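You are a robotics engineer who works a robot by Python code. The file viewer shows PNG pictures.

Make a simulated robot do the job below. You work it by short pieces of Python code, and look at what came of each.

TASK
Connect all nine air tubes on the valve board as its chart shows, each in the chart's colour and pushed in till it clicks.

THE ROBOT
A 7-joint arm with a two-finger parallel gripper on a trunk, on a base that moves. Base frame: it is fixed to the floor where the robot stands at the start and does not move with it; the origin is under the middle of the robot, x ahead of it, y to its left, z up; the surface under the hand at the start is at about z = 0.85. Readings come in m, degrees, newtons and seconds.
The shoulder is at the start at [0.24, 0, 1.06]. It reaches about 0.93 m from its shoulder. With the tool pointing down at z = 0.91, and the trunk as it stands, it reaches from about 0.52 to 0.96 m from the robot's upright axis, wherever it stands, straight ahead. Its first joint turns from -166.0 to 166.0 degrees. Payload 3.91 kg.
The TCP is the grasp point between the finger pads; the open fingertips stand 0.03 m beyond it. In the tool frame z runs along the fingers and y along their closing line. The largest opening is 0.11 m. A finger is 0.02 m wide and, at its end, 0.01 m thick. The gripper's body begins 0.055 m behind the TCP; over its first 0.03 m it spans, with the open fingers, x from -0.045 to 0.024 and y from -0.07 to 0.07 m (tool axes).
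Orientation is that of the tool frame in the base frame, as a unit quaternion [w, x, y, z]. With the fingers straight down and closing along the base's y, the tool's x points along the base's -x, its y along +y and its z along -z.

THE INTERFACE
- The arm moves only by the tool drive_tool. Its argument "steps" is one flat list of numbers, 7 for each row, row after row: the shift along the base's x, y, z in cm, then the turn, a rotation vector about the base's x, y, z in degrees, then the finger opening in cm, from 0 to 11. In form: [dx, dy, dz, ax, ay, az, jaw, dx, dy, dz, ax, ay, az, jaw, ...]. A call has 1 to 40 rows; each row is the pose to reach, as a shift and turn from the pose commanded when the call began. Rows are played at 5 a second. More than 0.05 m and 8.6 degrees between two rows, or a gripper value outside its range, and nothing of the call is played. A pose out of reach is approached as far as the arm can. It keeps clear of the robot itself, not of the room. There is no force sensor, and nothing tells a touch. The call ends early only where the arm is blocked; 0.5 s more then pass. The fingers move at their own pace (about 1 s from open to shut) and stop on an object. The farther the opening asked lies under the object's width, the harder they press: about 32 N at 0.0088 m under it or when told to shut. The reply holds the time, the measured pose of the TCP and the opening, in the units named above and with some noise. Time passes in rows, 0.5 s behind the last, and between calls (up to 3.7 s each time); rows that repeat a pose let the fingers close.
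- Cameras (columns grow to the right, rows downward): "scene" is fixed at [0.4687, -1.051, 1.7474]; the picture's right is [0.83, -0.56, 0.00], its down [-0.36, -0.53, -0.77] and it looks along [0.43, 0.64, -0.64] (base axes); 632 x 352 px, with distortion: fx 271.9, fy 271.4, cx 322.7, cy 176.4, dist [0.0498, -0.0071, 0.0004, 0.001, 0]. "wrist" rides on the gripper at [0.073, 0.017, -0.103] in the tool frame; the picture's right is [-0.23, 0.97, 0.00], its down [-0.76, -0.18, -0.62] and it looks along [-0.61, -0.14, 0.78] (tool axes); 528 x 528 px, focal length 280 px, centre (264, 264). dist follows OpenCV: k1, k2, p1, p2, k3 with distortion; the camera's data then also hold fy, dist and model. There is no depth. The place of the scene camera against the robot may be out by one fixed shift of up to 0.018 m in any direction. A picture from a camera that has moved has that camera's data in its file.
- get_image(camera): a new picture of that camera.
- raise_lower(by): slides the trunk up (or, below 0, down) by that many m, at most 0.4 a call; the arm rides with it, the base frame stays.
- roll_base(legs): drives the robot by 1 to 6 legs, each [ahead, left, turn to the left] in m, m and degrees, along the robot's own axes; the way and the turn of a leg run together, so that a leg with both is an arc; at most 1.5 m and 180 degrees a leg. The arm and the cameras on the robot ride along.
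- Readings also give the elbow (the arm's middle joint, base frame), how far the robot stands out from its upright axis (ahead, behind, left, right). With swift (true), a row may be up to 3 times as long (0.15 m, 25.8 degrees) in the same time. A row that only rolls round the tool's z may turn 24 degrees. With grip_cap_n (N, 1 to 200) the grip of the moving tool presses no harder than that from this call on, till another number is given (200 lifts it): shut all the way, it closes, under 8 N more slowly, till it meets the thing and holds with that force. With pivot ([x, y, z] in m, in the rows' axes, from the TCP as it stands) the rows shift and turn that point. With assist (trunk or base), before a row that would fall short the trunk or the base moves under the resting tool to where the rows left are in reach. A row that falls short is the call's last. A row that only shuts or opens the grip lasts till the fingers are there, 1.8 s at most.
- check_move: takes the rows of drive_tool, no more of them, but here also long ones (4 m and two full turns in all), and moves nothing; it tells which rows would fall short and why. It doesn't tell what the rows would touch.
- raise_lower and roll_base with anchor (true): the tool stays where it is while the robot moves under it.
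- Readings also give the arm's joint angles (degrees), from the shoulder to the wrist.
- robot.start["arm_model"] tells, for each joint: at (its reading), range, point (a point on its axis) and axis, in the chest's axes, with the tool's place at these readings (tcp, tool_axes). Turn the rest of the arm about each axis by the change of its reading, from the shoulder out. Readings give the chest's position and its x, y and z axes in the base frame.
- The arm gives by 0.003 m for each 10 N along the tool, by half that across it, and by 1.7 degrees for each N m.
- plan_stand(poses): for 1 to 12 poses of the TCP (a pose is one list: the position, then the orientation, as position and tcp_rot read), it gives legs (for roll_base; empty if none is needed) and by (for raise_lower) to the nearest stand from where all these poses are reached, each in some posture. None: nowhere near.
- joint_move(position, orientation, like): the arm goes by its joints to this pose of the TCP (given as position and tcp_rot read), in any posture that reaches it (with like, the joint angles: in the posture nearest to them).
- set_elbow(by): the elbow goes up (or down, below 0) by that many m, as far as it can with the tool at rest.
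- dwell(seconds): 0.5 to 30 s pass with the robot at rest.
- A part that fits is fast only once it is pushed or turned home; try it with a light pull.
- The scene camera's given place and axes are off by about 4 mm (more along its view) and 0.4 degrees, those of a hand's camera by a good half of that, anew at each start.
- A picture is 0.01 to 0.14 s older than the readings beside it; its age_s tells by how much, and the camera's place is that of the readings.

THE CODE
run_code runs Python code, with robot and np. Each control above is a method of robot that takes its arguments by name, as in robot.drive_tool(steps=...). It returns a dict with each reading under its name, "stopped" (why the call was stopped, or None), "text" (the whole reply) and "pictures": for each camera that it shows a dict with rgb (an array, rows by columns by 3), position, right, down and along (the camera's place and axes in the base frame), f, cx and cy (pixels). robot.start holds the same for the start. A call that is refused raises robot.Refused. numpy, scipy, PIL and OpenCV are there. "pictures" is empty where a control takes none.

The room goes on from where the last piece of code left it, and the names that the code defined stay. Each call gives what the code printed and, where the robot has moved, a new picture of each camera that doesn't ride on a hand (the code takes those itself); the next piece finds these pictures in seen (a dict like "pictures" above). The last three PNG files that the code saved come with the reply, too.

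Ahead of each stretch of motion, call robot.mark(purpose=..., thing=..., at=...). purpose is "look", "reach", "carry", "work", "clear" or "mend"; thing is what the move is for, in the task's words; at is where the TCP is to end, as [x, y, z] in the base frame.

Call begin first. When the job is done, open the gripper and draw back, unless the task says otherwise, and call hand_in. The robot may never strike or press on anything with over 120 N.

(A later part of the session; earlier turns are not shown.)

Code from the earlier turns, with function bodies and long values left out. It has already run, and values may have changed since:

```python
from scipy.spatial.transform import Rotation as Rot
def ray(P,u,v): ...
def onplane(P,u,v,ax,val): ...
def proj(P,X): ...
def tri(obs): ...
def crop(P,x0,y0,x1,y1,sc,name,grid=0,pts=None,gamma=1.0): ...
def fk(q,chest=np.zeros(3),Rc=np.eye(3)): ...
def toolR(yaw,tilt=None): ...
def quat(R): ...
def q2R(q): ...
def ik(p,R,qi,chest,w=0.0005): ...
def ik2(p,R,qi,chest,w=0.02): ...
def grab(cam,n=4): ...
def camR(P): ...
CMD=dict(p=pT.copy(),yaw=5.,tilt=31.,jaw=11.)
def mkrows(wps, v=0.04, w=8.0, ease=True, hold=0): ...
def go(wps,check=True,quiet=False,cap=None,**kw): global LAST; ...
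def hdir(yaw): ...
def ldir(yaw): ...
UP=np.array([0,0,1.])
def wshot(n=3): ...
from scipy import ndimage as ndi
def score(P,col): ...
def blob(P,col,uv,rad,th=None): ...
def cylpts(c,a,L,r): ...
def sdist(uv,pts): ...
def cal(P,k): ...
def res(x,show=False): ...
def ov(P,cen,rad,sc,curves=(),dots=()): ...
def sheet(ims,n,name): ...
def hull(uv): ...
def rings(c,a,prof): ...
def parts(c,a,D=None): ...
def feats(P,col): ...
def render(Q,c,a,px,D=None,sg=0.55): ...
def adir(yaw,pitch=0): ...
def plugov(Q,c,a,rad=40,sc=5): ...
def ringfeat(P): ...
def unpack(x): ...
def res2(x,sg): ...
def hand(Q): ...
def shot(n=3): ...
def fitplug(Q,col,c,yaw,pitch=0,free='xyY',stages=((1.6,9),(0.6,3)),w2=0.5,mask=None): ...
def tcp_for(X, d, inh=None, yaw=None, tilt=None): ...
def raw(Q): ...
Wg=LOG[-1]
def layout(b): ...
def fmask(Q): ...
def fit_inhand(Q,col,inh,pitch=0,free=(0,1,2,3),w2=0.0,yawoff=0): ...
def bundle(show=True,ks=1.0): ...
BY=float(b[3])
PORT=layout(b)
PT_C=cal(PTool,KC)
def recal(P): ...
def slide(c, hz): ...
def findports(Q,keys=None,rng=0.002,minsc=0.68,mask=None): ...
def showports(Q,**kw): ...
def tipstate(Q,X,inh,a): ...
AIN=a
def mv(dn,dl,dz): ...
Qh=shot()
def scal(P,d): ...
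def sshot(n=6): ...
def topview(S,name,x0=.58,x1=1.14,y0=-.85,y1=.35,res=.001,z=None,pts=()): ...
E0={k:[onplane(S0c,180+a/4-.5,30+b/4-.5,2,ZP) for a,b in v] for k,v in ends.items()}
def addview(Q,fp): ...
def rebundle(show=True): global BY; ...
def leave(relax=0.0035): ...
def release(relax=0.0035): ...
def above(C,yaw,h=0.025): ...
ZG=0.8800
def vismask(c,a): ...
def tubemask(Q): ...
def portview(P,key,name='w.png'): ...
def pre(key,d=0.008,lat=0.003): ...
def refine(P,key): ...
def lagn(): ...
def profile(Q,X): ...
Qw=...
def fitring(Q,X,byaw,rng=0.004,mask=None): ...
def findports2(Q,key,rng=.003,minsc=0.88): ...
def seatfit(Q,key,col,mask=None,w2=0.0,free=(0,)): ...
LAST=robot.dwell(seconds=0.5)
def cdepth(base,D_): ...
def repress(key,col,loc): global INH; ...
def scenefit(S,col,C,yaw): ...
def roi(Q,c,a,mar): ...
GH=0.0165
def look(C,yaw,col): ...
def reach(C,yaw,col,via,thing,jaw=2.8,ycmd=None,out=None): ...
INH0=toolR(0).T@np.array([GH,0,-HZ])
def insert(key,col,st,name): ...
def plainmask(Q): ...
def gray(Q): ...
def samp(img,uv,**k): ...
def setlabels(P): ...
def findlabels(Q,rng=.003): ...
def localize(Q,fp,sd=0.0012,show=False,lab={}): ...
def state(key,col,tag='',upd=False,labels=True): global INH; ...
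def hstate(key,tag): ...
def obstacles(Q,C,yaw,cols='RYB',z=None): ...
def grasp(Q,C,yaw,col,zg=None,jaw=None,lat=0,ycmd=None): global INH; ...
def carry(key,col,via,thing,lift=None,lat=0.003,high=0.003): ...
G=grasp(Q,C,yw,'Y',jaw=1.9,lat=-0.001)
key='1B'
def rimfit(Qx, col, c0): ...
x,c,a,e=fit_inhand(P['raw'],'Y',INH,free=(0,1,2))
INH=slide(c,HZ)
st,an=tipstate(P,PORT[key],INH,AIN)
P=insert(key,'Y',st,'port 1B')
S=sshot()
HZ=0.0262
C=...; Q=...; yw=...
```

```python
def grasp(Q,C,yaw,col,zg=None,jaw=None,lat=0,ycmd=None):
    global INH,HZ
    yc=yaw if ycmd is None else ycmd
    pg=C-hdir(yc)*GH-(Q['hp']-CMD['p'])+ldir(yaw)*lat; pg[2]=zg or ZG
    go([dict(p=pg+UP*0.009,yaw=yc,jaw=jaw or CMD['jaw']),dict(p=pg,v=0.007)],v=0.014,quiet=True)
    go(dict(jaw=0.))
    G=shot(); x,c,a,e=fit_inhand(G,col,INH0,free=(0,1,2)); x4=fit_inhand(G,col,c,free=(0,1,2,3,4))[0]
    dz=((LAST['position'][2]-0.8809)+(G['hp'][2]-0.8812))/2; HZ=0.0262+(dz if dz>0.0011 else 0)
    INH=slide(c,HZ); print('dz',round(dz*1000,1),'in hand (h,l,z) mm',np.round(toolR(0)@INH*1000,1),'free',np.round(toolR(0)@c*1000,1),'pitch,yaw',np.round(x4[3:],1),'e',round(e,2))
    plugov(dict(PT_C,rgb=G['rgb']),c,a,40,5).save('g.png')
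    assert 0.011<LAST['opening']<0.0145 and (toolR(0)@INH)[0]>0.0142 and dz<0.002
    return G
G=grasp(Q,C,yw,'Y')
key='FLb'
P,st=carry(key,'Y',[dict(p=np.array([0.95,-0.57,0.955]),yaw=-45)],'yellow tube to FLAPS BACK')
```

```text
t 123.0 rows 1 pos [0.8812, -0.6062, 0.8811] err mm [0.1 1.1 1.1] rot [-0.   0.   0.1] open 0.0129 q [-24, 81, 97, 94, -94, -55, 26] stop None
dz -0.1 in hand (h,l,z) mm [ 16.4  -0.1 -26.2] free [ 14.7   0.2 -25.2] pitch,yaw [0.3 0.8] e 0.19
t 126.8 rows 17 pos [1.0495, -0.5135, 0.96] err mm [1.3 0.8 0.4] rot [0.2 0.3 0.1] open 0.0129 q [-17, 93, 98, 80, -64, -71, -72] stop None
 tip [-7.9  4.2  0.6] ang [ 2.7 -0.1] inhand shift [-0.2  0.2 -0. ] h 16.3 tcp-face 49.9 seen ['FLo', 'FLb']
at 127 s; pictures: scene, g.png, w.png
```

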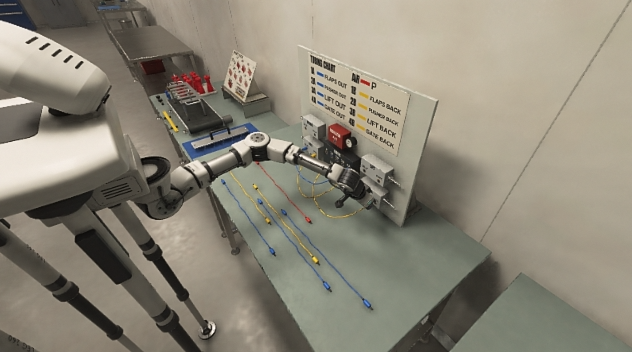

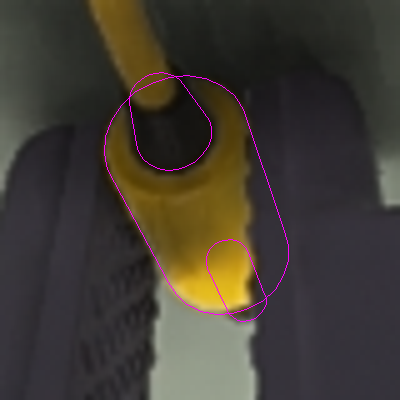

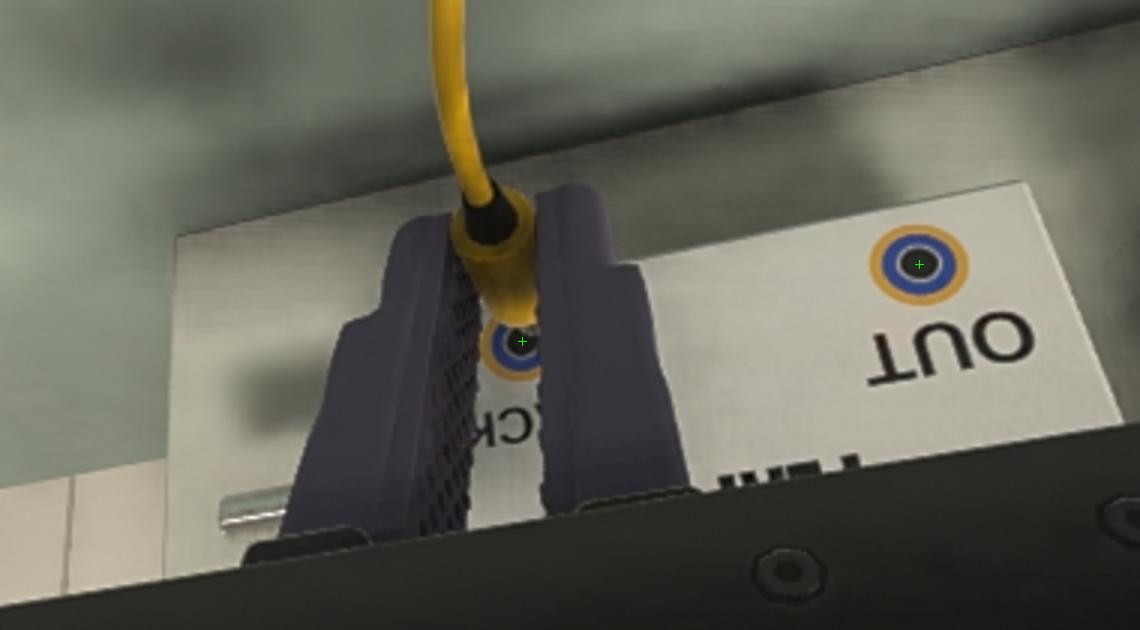

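```python
addview(P['raw'],P['fp'])
P=insert(key,'Y',st,'FLAPS BACK')
S=sshot(); topview(S,'s.png')
# test reach of the next blue plug's left end
C=E0['B3'][0]
ch=np.array(LAST['chest position'])
for yc in (93,85):
    q,e=ik2(above(C,yc,0),toolR(yc),np.array([-41,100,110,119,-79,-105,-165.]),ch); print(np.round(q),e)
```

```text
entered tip [ 5.8  0.1 -0.5] ang [ 2.7 -0.4] inhand shift [ 0.   0.2 -0. ] h 16.5 tcp-face 36.3 seen ['FLo', 'LFLo', 'LFLb']
t 129.2 rows 4 pos [1.0717, -0.5165, 0.9581] err mm [-9.1  0.5 -0.6] rot [ 0.2  0.8 -0. ] open 0.0129 q [-14, 92, 98, 72, -67, -70, -67] stop None
home tip [16.2  0.1 -0.7] ang [ 2.8 -0.8] inhand shift [ 0.8  0.2 -0. ] h 17.2 tcp-face 26.3 seen ['FLo', 'LFLo', 'LFLb']
light pull tip [16.3  0.1 -0.4] ang [2.7 0.2] inhand shift [ 0.8  0.2 -0. ] h 17.2 tcp-face 26.8 seen ['FLo', 'LFLo', 'LFLb']
[ -42.   90.  107.  119.  -77. -106. -171.] 0.00041631950790355906
[ -40.   96.  111.  122.  -77.  -99. -167.] 0.00017819655163905327
at 130 s; pictures: scene, w.png, s.png
```

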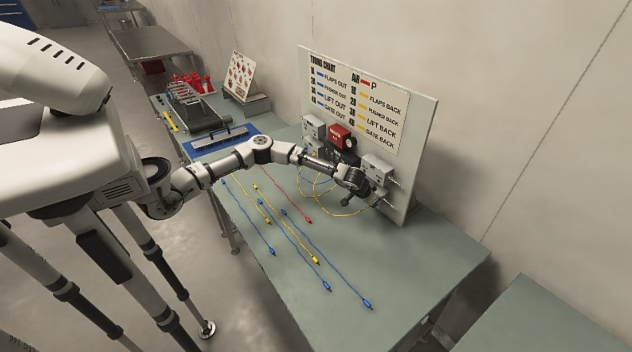

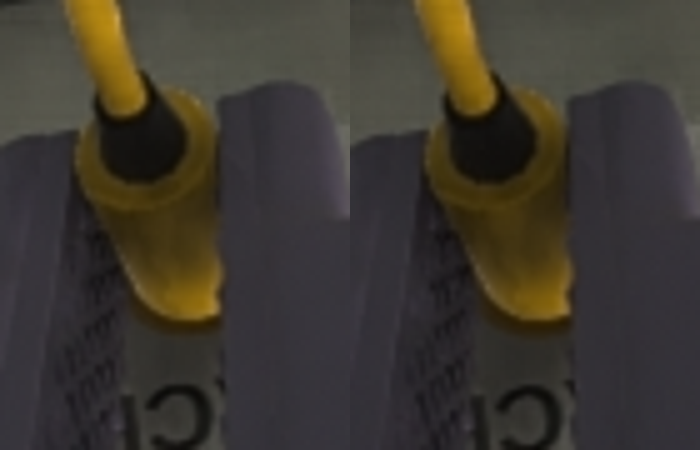

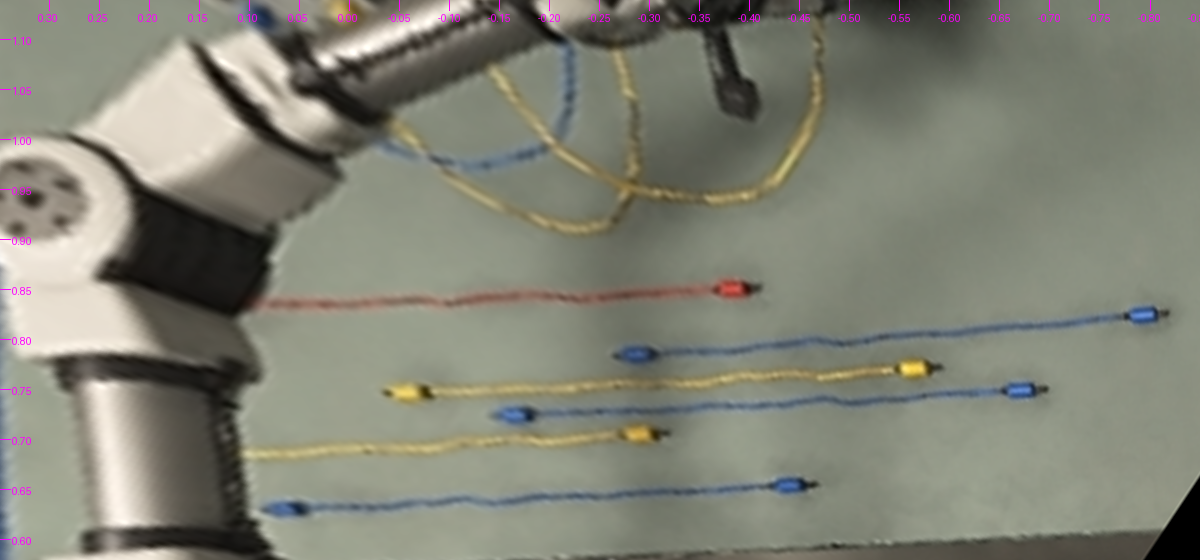

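```python
def go(wps,check=True,quiet=False,**kw):
    if isinstance(wps,dict): wps=[wps]
    rows,X=mkrows(wps,**kw)
    st=[float(x) for x in rows.ravel()]
    if check and (len(rows)>3):
        c=robot.check_move(steps=st)
        if 'every row is in reach' not in c['text']: print('CHECK:',c['text']); raise RuntimeError('check failed')
    r=robot.drive_tool(steps=st)
    x=X[-1]; CMD.update(p=x[:3].copy(),yaw=x[3],tilt=x[4],jaw=x[5])
    global LAST; LAST=r
    err=np.array(r['position'])-CMD['p']; re=np.degrees(Rot.from_matrix(q2R(r['tcp_rot'])@toolR(x[3],x[4]).T).as_rotvec())
    if not quiet or r['stopped']: print('t',r['clock'],'rows',len(rows),'pos',r['position'],'err mm',np.round(err*1000,1),'rot',np.round(re,1),'open',r['opening'],'q',np.round(r['joint angles']).astype(int).tolist(),'stop',r['stopped'])
    if r['stopped']: print(r['text']); raise RuntimeError('stopped')
    return r
release(0.0027)
Q,C,yw,e=reach(E0['B3'][0],93.2,'B',[dict(p=np.array([0.92,-0.41,1.01]),yaw=42)],'blue tube',jaw=2.5,ycmd=86.)
obstacles(Q,C,yw)
```

```text
t 134.7 rows 18 pos [0.7854, -0.3031, 0.905] err mm [ 0.8 -0.7  0.3] rot [ 0.3 -0.3 -0.2] open 0.0247 q [-40, 99, 109, 122, -80, -99, -167] stop None
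plug [ 0.7871 -0.2845  0.8547] 93.7 e 0.2 moved [1.4 1.4 0. ]
nearest edges (right,left) mm {'Y': (None, np.float64(25.4))}
at 135 s; pictures: scene, w.png
```

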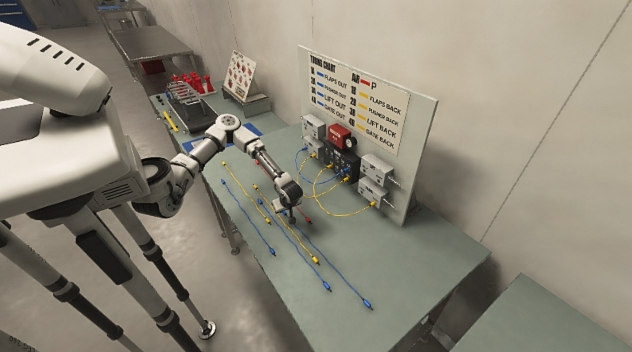

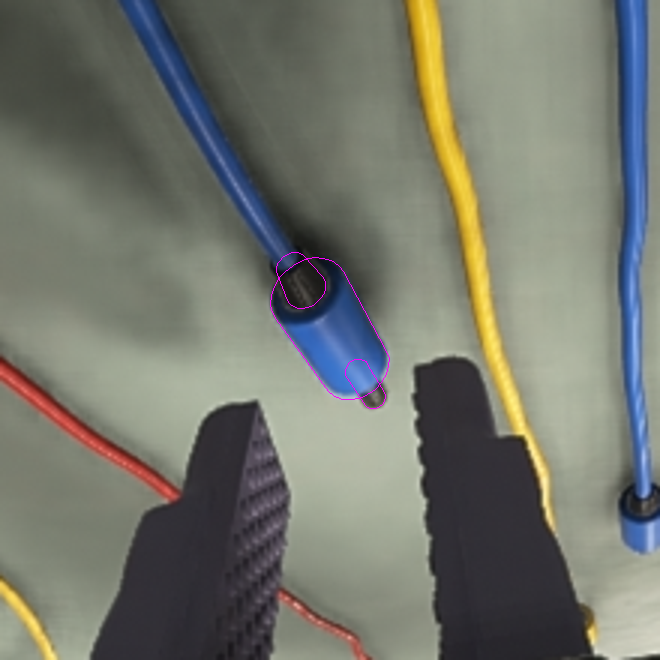

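```python
G=grasp(Q,C,yw,'B',ycmd=88.,lat=-0.0005)
key='1A'
P,st=carry(key,'B',[dict(p=np.array([0.88,-0.27,1.035]),yaw=48)],'blue tube to port 1A',lift=np.array([0.003,0,0.06]),high=0.005)
```

```text
t 136.5 rows 1 pos [0.7864, -0.3012, 0.8807] err mm [-0.3 -0.1  0.7] rot [ 0.  -0.1 -0.2] open 0.0123 q [-40, 97, 112, 120, -79, -98, -169] stop None
dz -0.2 in hand (h,l,z) mm [ 18.8  -0.  -26.2] free [ 17.7   0.2 -25.6] pitch,yaw [-1.5  0.1] e 0.26
t 140.3 rows 17 pos [1.0333, -0.2209, 1.0268] err mm [ 1.1 -0.4 -1.3] rot [0.  0.3 0.1] open 0.0123 q [-54, 99, 92, 95, -76, -65, -48] stop None
 tip [-7.4  2.8 -1.1] ang [ 2.9 -0.2] inhand shift [-0.2  0.1 -0. ] h 18.7 tcp-face 51.8 seen ['1A', '2B', '3B', '3A', 'P']
at 140 s; pictures: scene, g.png, w.png
```

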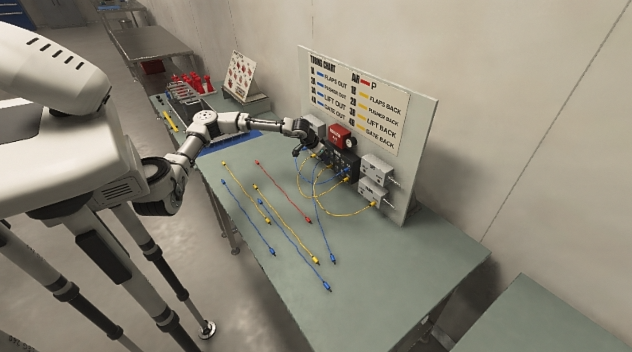

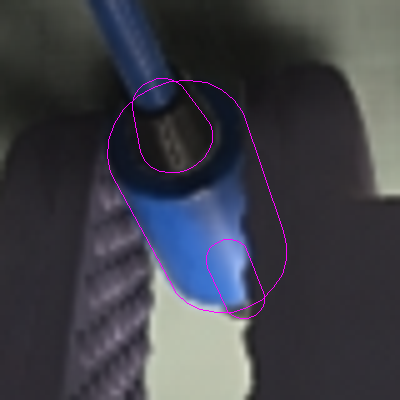

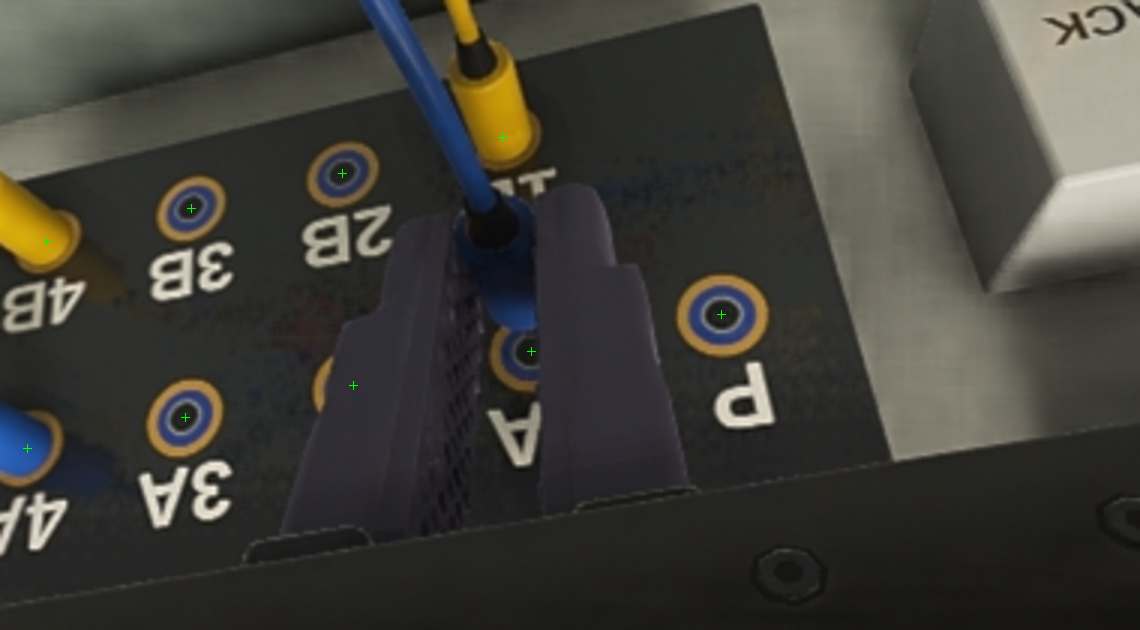

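```python
addview(P['raw'],P['fp'])
P=insert(key,'B',st,'port 1A')
S=sshot(); topview(S,'s.png')
```

```text
entered tip [ 6.7 -0.  -0.5] ang [ 2.8 -0.4] inhand shift [0.4 0.1 0. ] h 19.3 tcp-face 38.1 seen ['2B', '2A', '3B', '3A', 'P']
t 142.7 rows 4 pos [1.0576, -0.2226, 1.0277] err mm [-6.6 -0.8 -1.3] rot [0.1 1.3 0.1] open 0.0123 q [-50, 98, 93, 88, -78, -66, -45] stop None
home tip [16.  -0.  -1.4] ang [ 2.8 -1.6] inhand shift [-1.   0.2 -0. ] h 17.9 tcp-face 26.9 seen ['2B', '2A', '3B', '3A', 'P']
light pull tip [15.7  0.  -1. ] ang [2.7 0.1] inhand shift [-1.   0.2  0. ] h 17.9 tcp-face 27.9 seen ['2B', '2A', '3B', '3A', 'P']
at 143 s; pictures: scene, w.png, s.png
```

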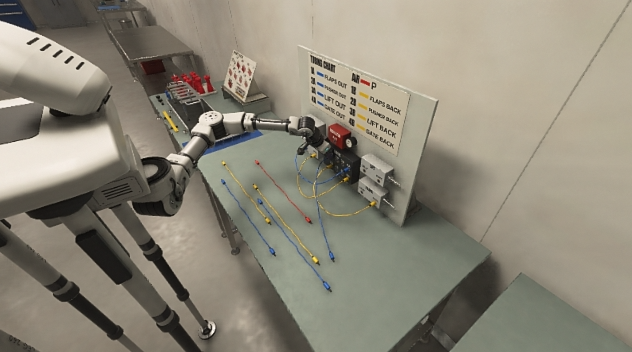

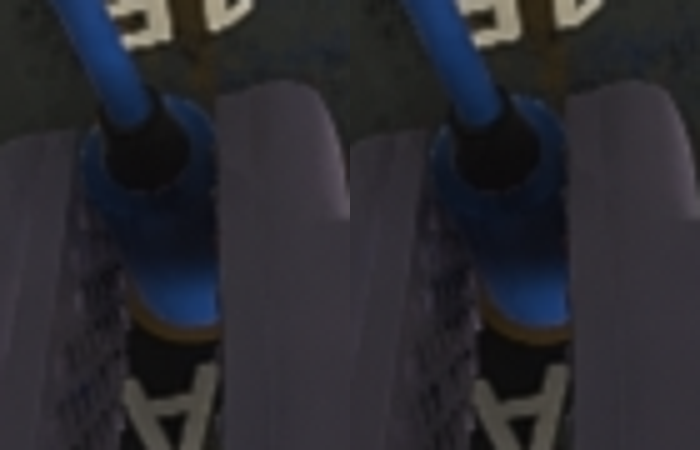

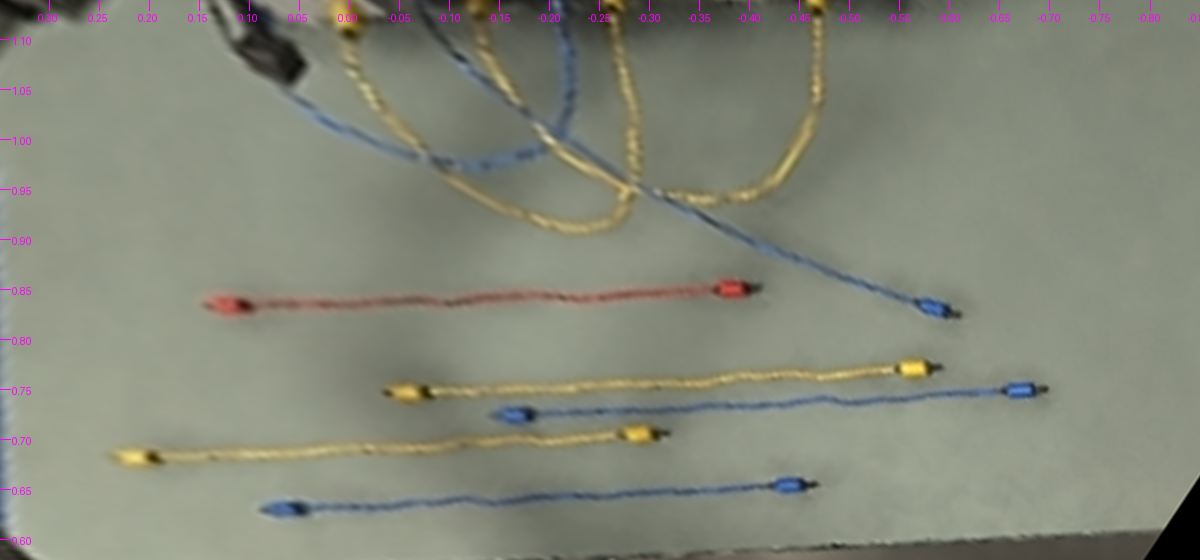

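```python
HZ=0.0262
C=scenefit(S,'B',(0.831,-0.585),-107); print(C)
release(0.0027)
Q,C,yw,e=reach(C,-107.,'B',[dict(p=np.array([0.93,-0.38,1.06]),yaw=-50)],'free end of the blue tube',out=-hdir(BY)*0.025+UP*0.035)
obstacles(Q,C,yw)
```

```text
[ 0.83219828 -0.58474494  0.85469608]
t 149.2 rows 23 pos [0.8375, -0.5694, 0.9041] err mm [ 0.5 -0.4 -0.6] rot [0.1 0.  0.1] open 0.0273 q [-30, 79, 94, 101, -98, -64, 41] stop None
plug [ 0.8315 -0.5841  0.8547] -107.5 e 0.16 moved [-0.7  0.7  0. ]
nearest edges (right,left) mm {}
at 149 s; pictures: scene, w.png
```

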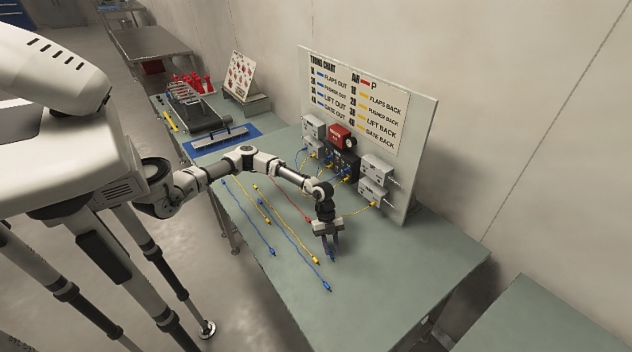

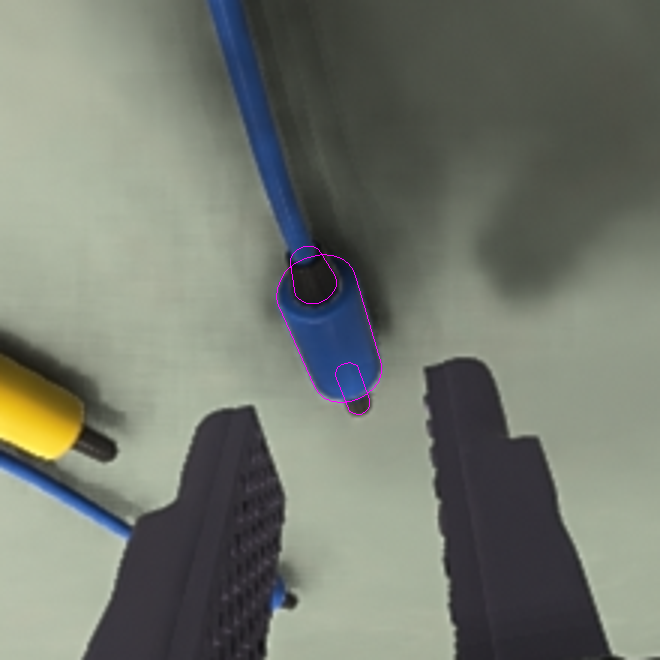

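```python
G=grasp(Q,C,yw,'B')
key='FLo'
P,st=carry(key,'B',[dict(p=np.array([0.93,-0.505,0.975]),yaw=-52)],'blue tube to FLAPS OUT',lift=np.array([0.004,0.004,0.035]),high=0.006)
```

```text
t 151.6 rows 1 pos [0.8361, -0.5674, 0.8805] err mm [-0.2  0.6  0.5] rot [ 0.  -0.   0.1] open 0.0125 q [-31, 77, 95, 100, -97, -64, 43] stop None
dz -0.2 in hand (h,l,z) mm [ 17.3  -0.  -26.2] free [ 16.8   0.  -25.9] pitch,yaw [-0.5  0.5] e 0.24
t 155.9 rows 19 pos [1.0437, -0.4339, 0.9604] err mm [0.2 0.6 0.8] rot [0.  0.  0.1] open 0.0125 q [-29, 90, 95, 88, -62, -72, -68] stop None
 tip [-7.5  3.9  0.6] ang [ 2.7 -0. ] inhand shift [-0.4  0.3  0. ] h 16.9 tcp-face 50.1 seen ['3B', 'FLo']
at 156 s; pictures: scene, g.png, w.png
```

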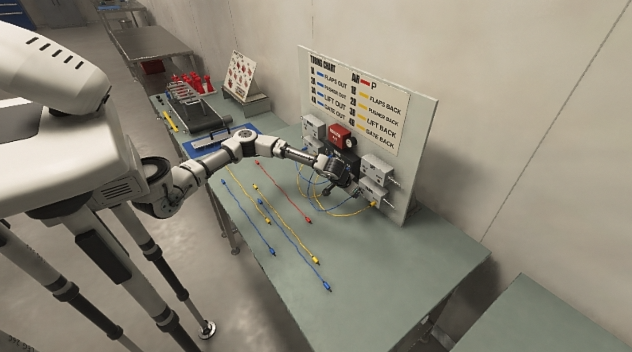

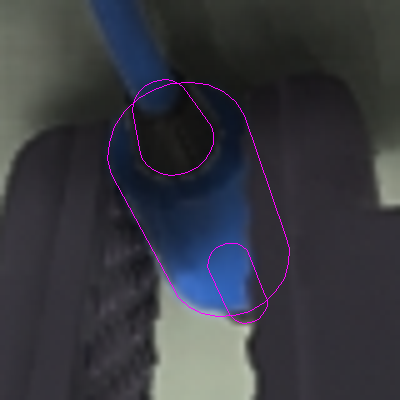

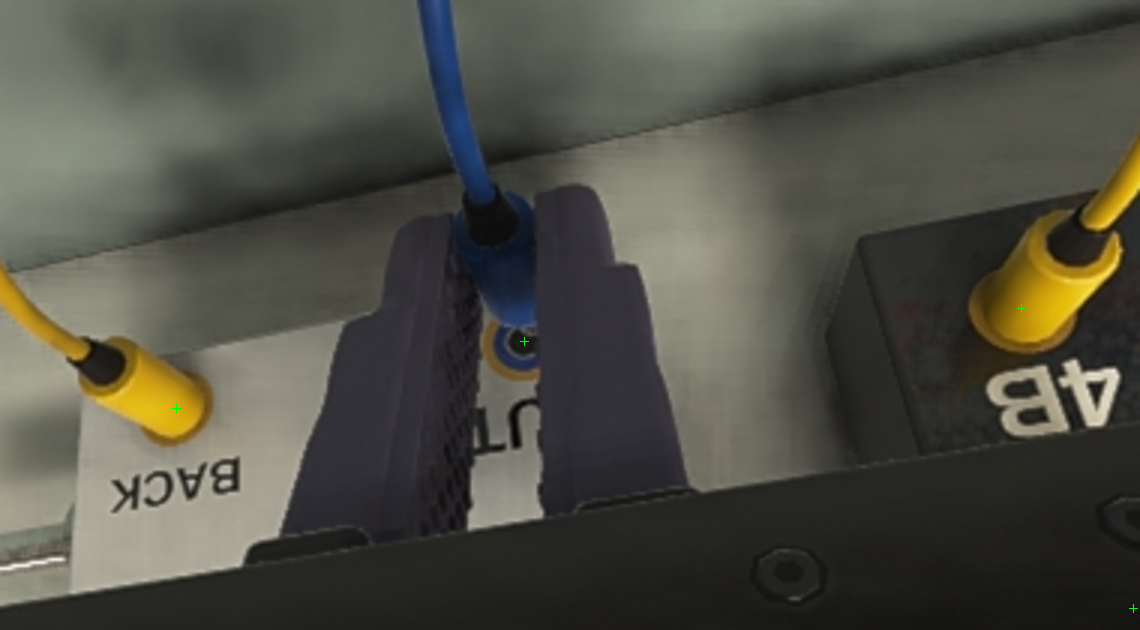

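```python
P=insert(key,'B',st,'FLAPS OUT')
S=sshot(); topview(S,'s.png'); crop(S,280,110,410,240,8,'s2.png',20)
```

```text
entered tip [ 5.1  0.  -0.8] ang [ 2.7 -0.3] inhand shift [-0.1  0.2 -0. ] h 17.3 tcp-face 37.8 seen ['L3B', 'L4B', 'LFLo', 'LFLb']
t 158.1 rows 4 pos [1.0683, -0.437, 0.9588] err mm [-7.4 -0.2  0.1] rot [0.1 1.3 0.1] open 0.0125 q [-25, 90, 95, 80, -64, -71, -64] stop None
home tip [15.1 -0.  -1. ] ang [ 2.8 -1.3] inhand shift [-0.6  0.3  0. ] h 16.7 tcp-face 26.8 seen ['L4B', 'LFLo', 'LFLb']
light pull tip [15.3 -0.1 -0.5] ang [2.7 0.2] inhand shift [-0.5  0.3  0. ] h 16.8 tcp-face 27.3 seen ['L4B', 'LFLo', 'LFLb']
at 159 s; pictures: scene, w.png, s.png, s2.png
```

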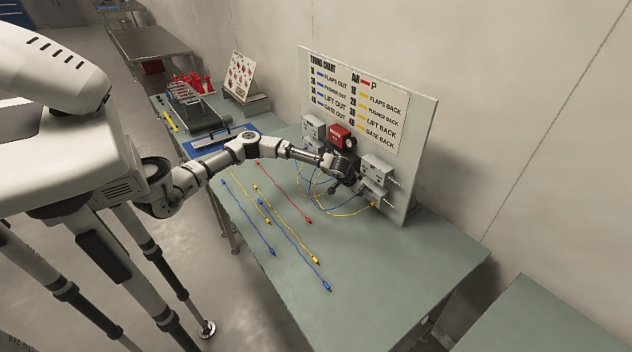

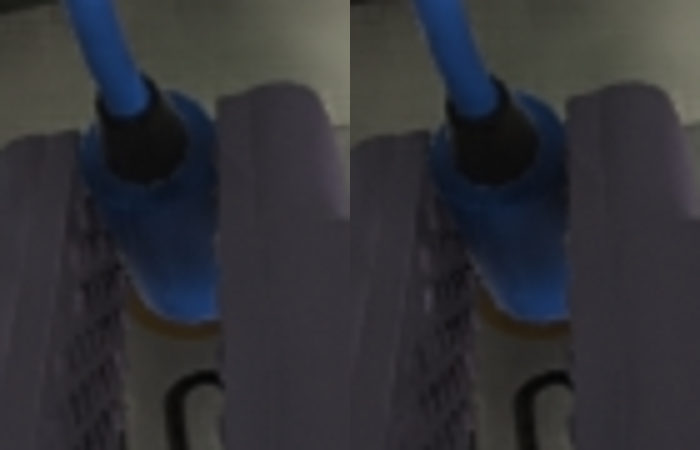

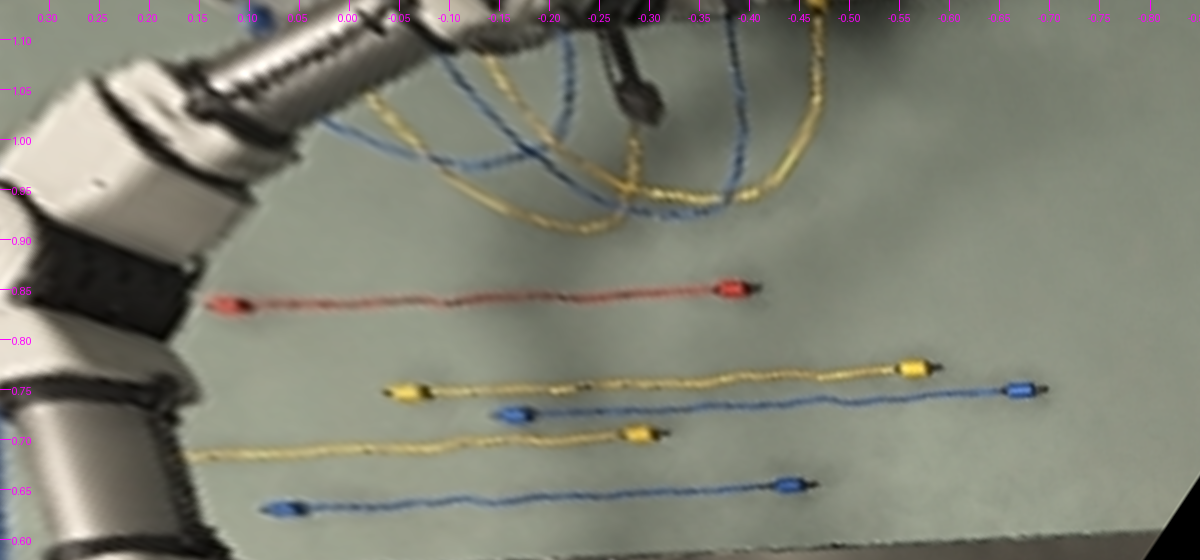

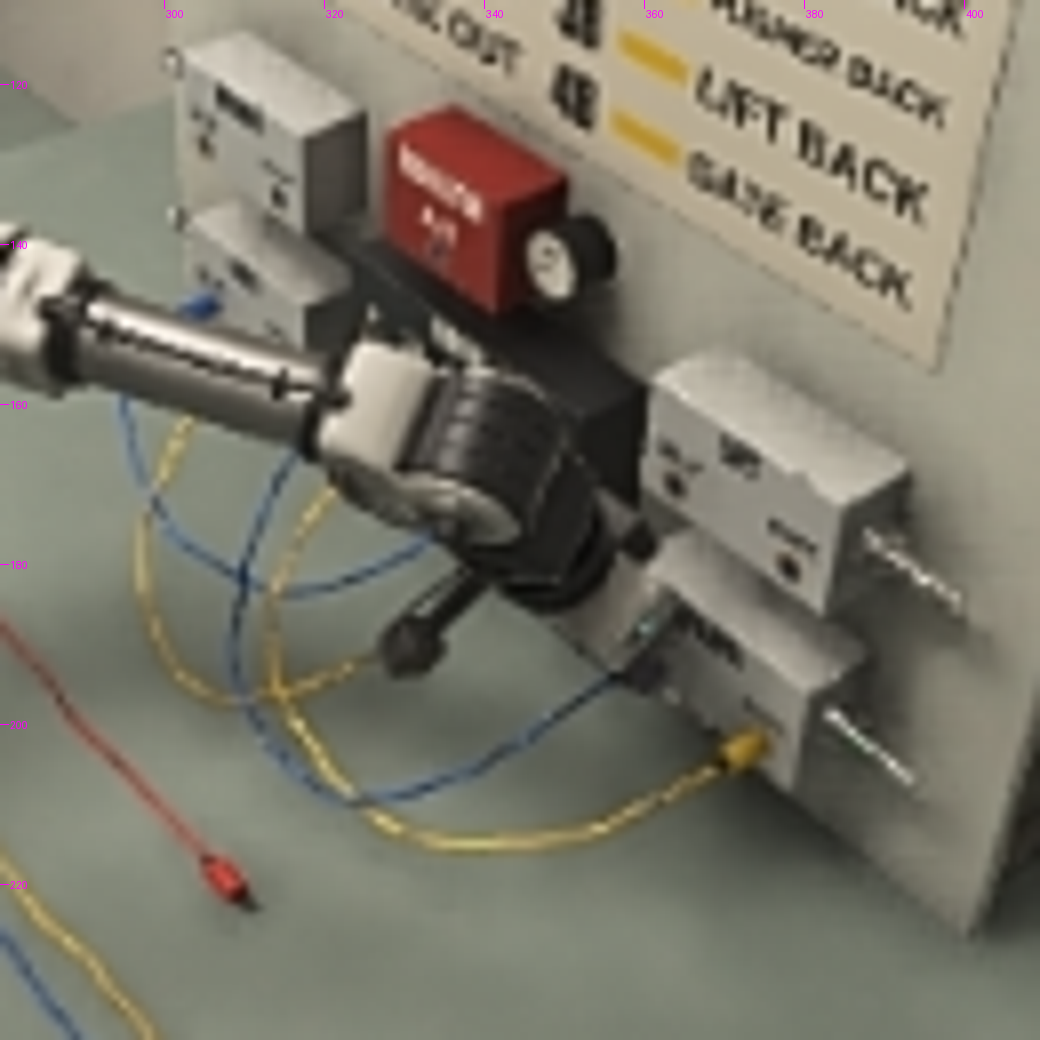

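```python
release(0.0027)
Q,C,yw,e=reach(E0['Y2'][0],92.8,'Y',[dict(p=np.array([0.90,-0.29,1.075]),yaw=45)],'yellow tube',out=-hdir(BY)*0.02+UP*0.05)
obstacles(Q,C,yw)
```

```text
t 164.2 rows 21 pos [0.7486, -0.0742, 0.9053] err mm [0.2 0.6 0.6] rot [ 0.  -0.2 -0.3] open 0.0273 q [-77, 98, 109, 127, -67, -95, -144] stop None
plug [ 0.7474 -0.0557  0.8547] 92.5 e 0.19 moved [-0.2  2.6  0. ]
nearest edges (right,left) mm {}
at 164 s; pictures: scene, w.png
```

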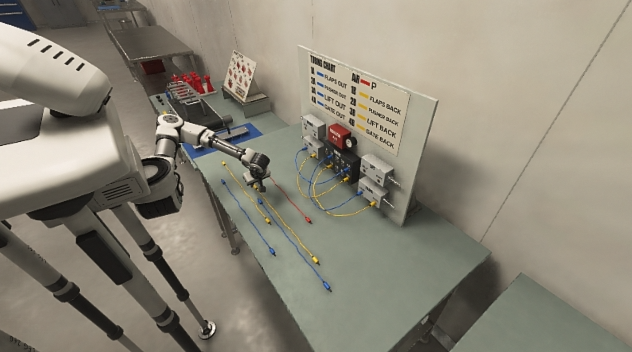

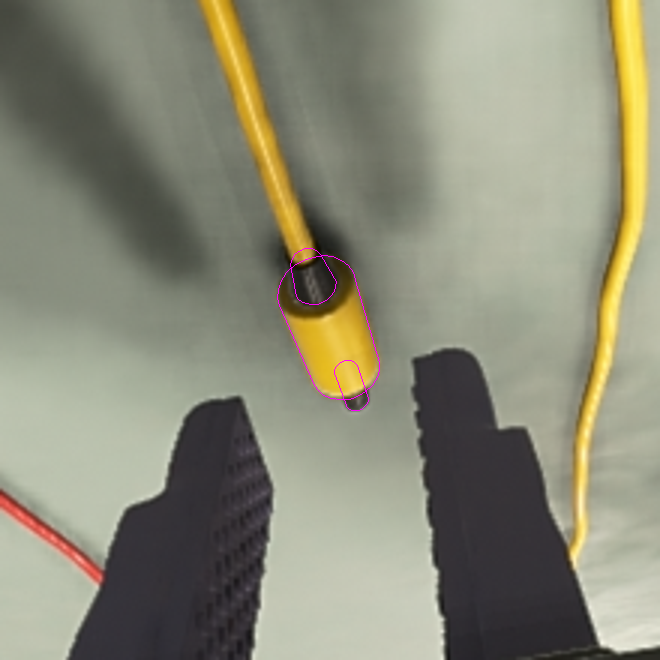

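```python
def carry_high(key,col,via,thing,lift,high=0.07,back=0.012,lat=0.003):
    robot.mark(purpose='carry',thing=thing,at=[float(x) for x in tcp_for(PORT[key],-0.0148)])
    p0=CMD['p'].copy(); pp=pre(key,lat=lat); sg=np.sign(CMD['yaw']-BY)
    go([dict(p=p0+lift,yaw=CMD['yaw']-3*sg,v=0.025)]+via+[dict(p=pp-hdir(BY)*(back+0.008)+UP*high,yaw=BY+2*sg),dict(p=pp-hdir(BY)*0.004+UP*0.015,yaw=BY,v=0.03),dict(p=pp,yaw=BY,v=0.015)])
    P,st=state(key,col); portview(P,key); setlabels(P); return P,st
G=grasp(Q,C,yw,'Y')
key='3B'
P,st=carry_high(key,'Y',[dict(p=np.array([0.89,-0.16,1.05]),yaw=45)],'yellow tube to port 3B',lift=np.array([0.004,-0.004,0.045]))
```

```text
t 166.2 rows 1 pos [0.7482, -0.072, 0.8812] err mm [0.2 0.2 1.2] rot [ 0.1 -0.1 -0. ] open 0.0125 q [-76, 97, 112, 126, -64, -93, -145] stop None
dz 0.2 in hand (h,l,z) mm [ 17.   -0.1 -26.2] free [ 16.9  -0.  -26.2] pitch,yaw [-1.4  0.2] e 0.26
t 170.7 rows 20 pos [1.0382, -0.2973, 0.9721] err mm [ 0.4  2.6 -0.3] rot [-0.   0.1  0. ] open 0.0125 q [-45, 96, 98, 95, -69, -64, -59] stop None
 tip [-8.2  4.   0.1] ang [ 2.5 -0.2] inhand shift [-0.3  0.2  0. ] h 16.7 tcp-face 50.5 seen ['2B', '3B']
at 171 s; pictures: scene, g.png, w.png
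```

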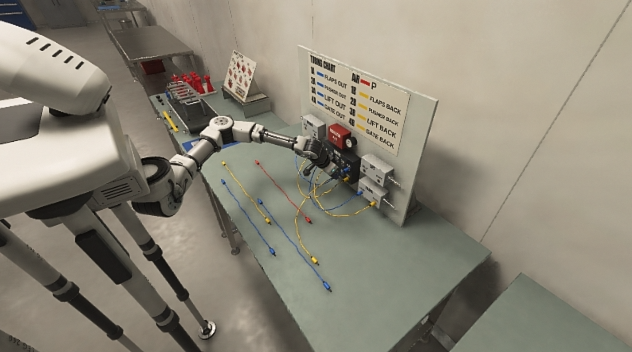

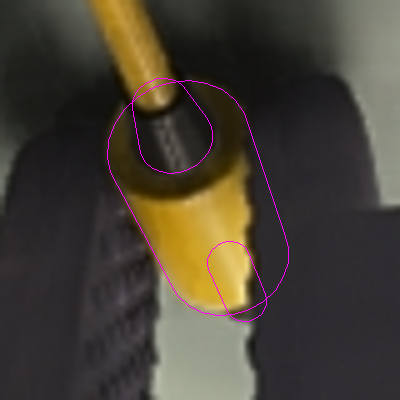

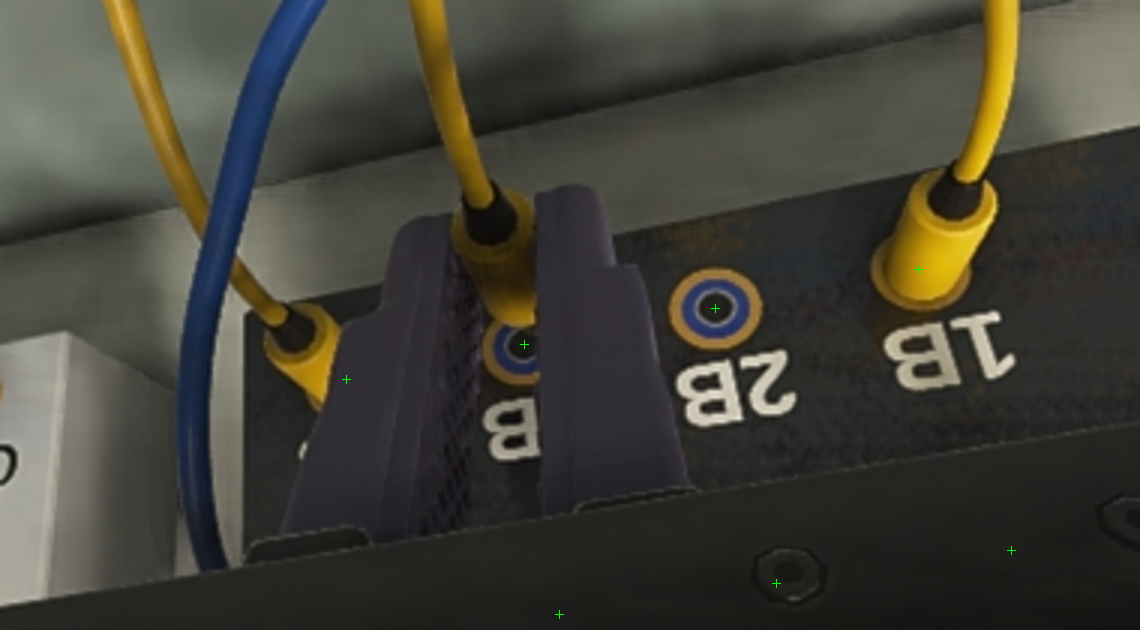

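```python
P=insert(key,'Y',st,'port 3B')
S=sshot(); topview(S,'s.png')
```

```text
entered tip [ 5.6 -0.2 -0.3] ang [ 2.5 -0. ] inhand shift [-0.4  0.2  0. ] h 16.5 tcp-face 36.7 seen ['2B', 'L1B', 'L2B', 'L3B', 'LFLo']
t 173.0 rows 4 pos [1.0627, -0.3023, 0.9724] err mm [-7.9  0.1  0.5] rot [ 0.3  1.1 -0. ] open 0.0125 q [-41, 96, 98, 87, -72, -64, -55] stop None
home tip [15.8 -0.2 -0.8] ang [ 2.7 -1.3] inhand shift [0.2 0.4 0. ] h 17.1 tcp-face 26.5 seen ['2B', 'L1B', 'L2B', 'L3B', 'LFLo']
light pull tip [16.3 -0.1 -0.3] ang [2.7 0.3] inhand shift [0.5 0.3 0. ] h 17.4 tcp-face 27.0 seen ['2B', 'L1B', 'L2B', 'L3B', 'LFLo']
at 174 s; pictures: scene, w.png, s.png
```

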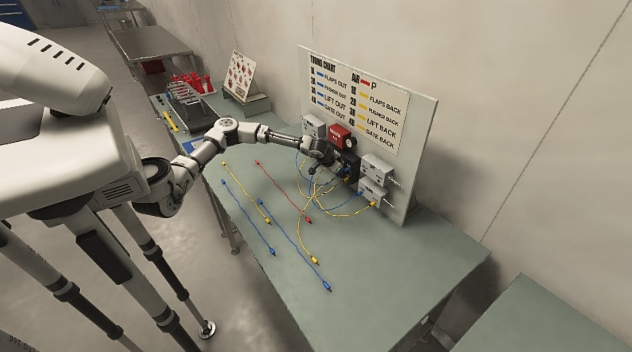

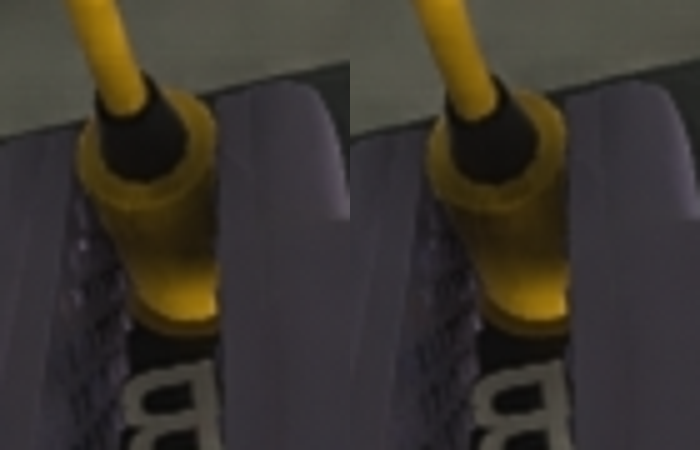

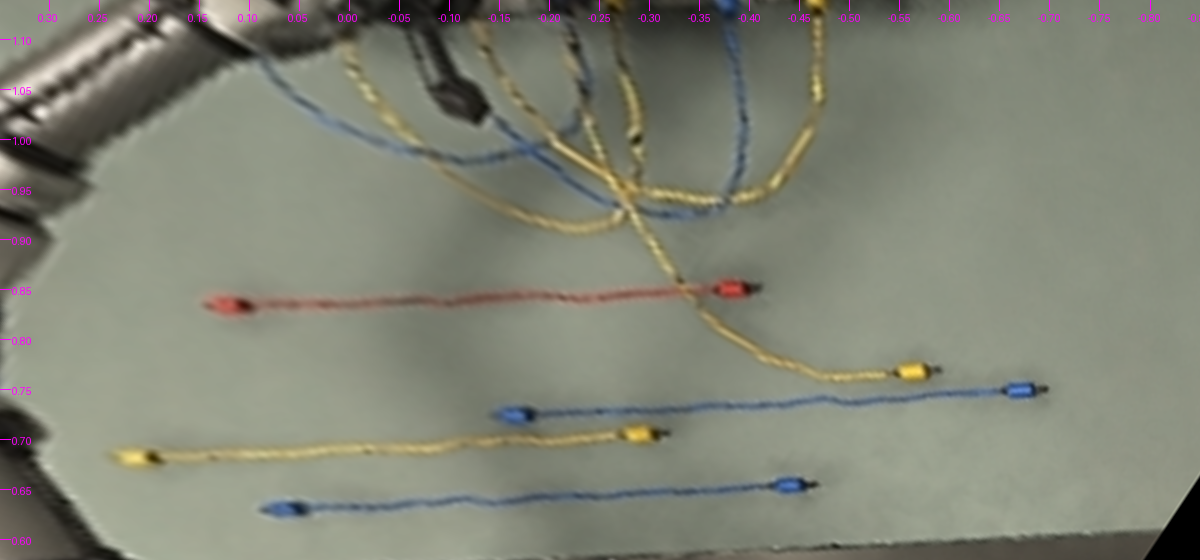

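```python
HZ=0.0262
C=scenefit(S,'Y',(0.769,-0.563),-86); print(C)
release(0.0027)
Q,C,yw,e=reach(C,-86.,'Y',[dict(p=np.array([0.90,-0.42,1.06]),yaw=-42)],'free end of the yellow tube',out=-hdir(BY)*0.022+UP*0.075,jaw=2.3)
obstacles(Q,C,yw)
```

```text
[ 0.76843295 -0.56484186  0.85469608]
t 179.2 rows 21 pos [0.7684, -0.5489, 0.9039] err mm [ 1.1 -0.5 -0.8] rot [-0.  -0.2  0. ] open 0.023 q [-39, 85, 101, 123, -80, -52, 2] stop None
plug [ 0.7685 -0.5633  0.8547] -85.0 e 0.16 moved [0.  1.5 0. ]
nearest edges (right,left) mm {'B': (np.float64(-21.6), None)}
at 179 s; pictures: scene, w.png
```

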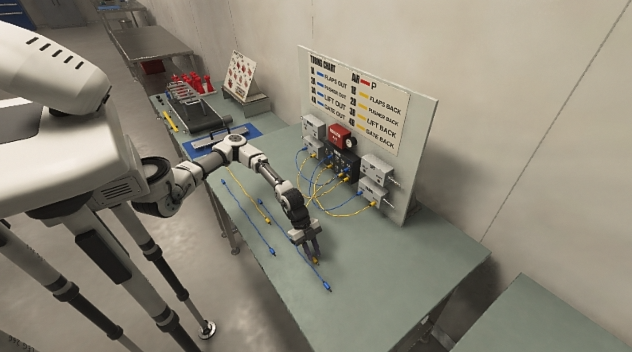

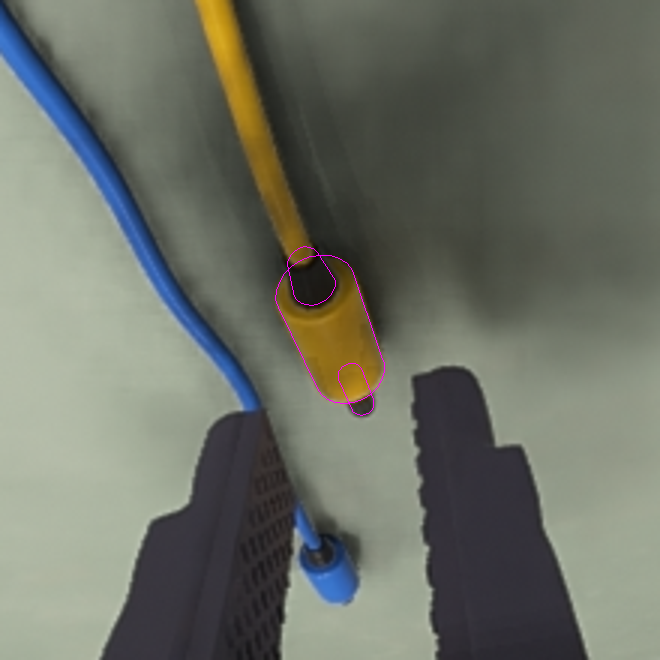

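```python
G=grasp(Q,C,yw,'Y',jaw=1.95,lat=0.0005)
key='LIb'
P,st=carry(key,'Y',[dict(p=np.array([0.90,-0.55,1.05]),yaw=-42)],'yellow tube to LIFT BACK',lift=np.array([0.004,0.003,0.06]),lat=0.004)
fp=findports2(P['raw'],key,rng=0.007); print({k:(np.round(v[0]*1000,1).tolist(),round(v[2],2),round(v[3],2)) for k,v in fp.items()})
crop(P['raw'],0,0,528,360,2.2,'w.png',0,pts=[proj(P['raw'],PORT[k])[0] for k in PORT])
```

```text
t 181.1 rows 1 pos [0.7668, -0.5456, 0.8805] err mm [-0.1  1.2  0.5] rot [-0.1 -0.1 -0.2] open 0.0123 q [-40, 82, 104, 122, -77, -51, 1] stop None
dz -0.6 in hand (h,l,z) mm [ 17.5  -0.1 -26.2] free [ 16.7   0.  -25.7] pitch,yaw [0.4 1.3] e 0.2
t 185.4 rows 18 pos [1.0479, -0.5118, 1.0789] err mm [ 0.6 -0.7  0.4] rot [-0.1  0.1  0.1] open 0.0123 q [-18, 103, 92, 79, -76, -77, -67] stop None
 tip [-6.4  6.4 -0.8] ang [ 2.8 -0.2] inhand shift [-0.1  0.1  0. ] h 17.5 tcp-face 49.5 seen ['LIo', 'LIb']
{'LIo': ([0.1, -1.2, 0.3], np.float64(0.99), np.float64(1.0)), 'LIb': ([0.1, -2.0, 0.8], np.float64(0.99), np.float64(0.42))}
at 185 s; pictures: scene, g.png, w.png
```

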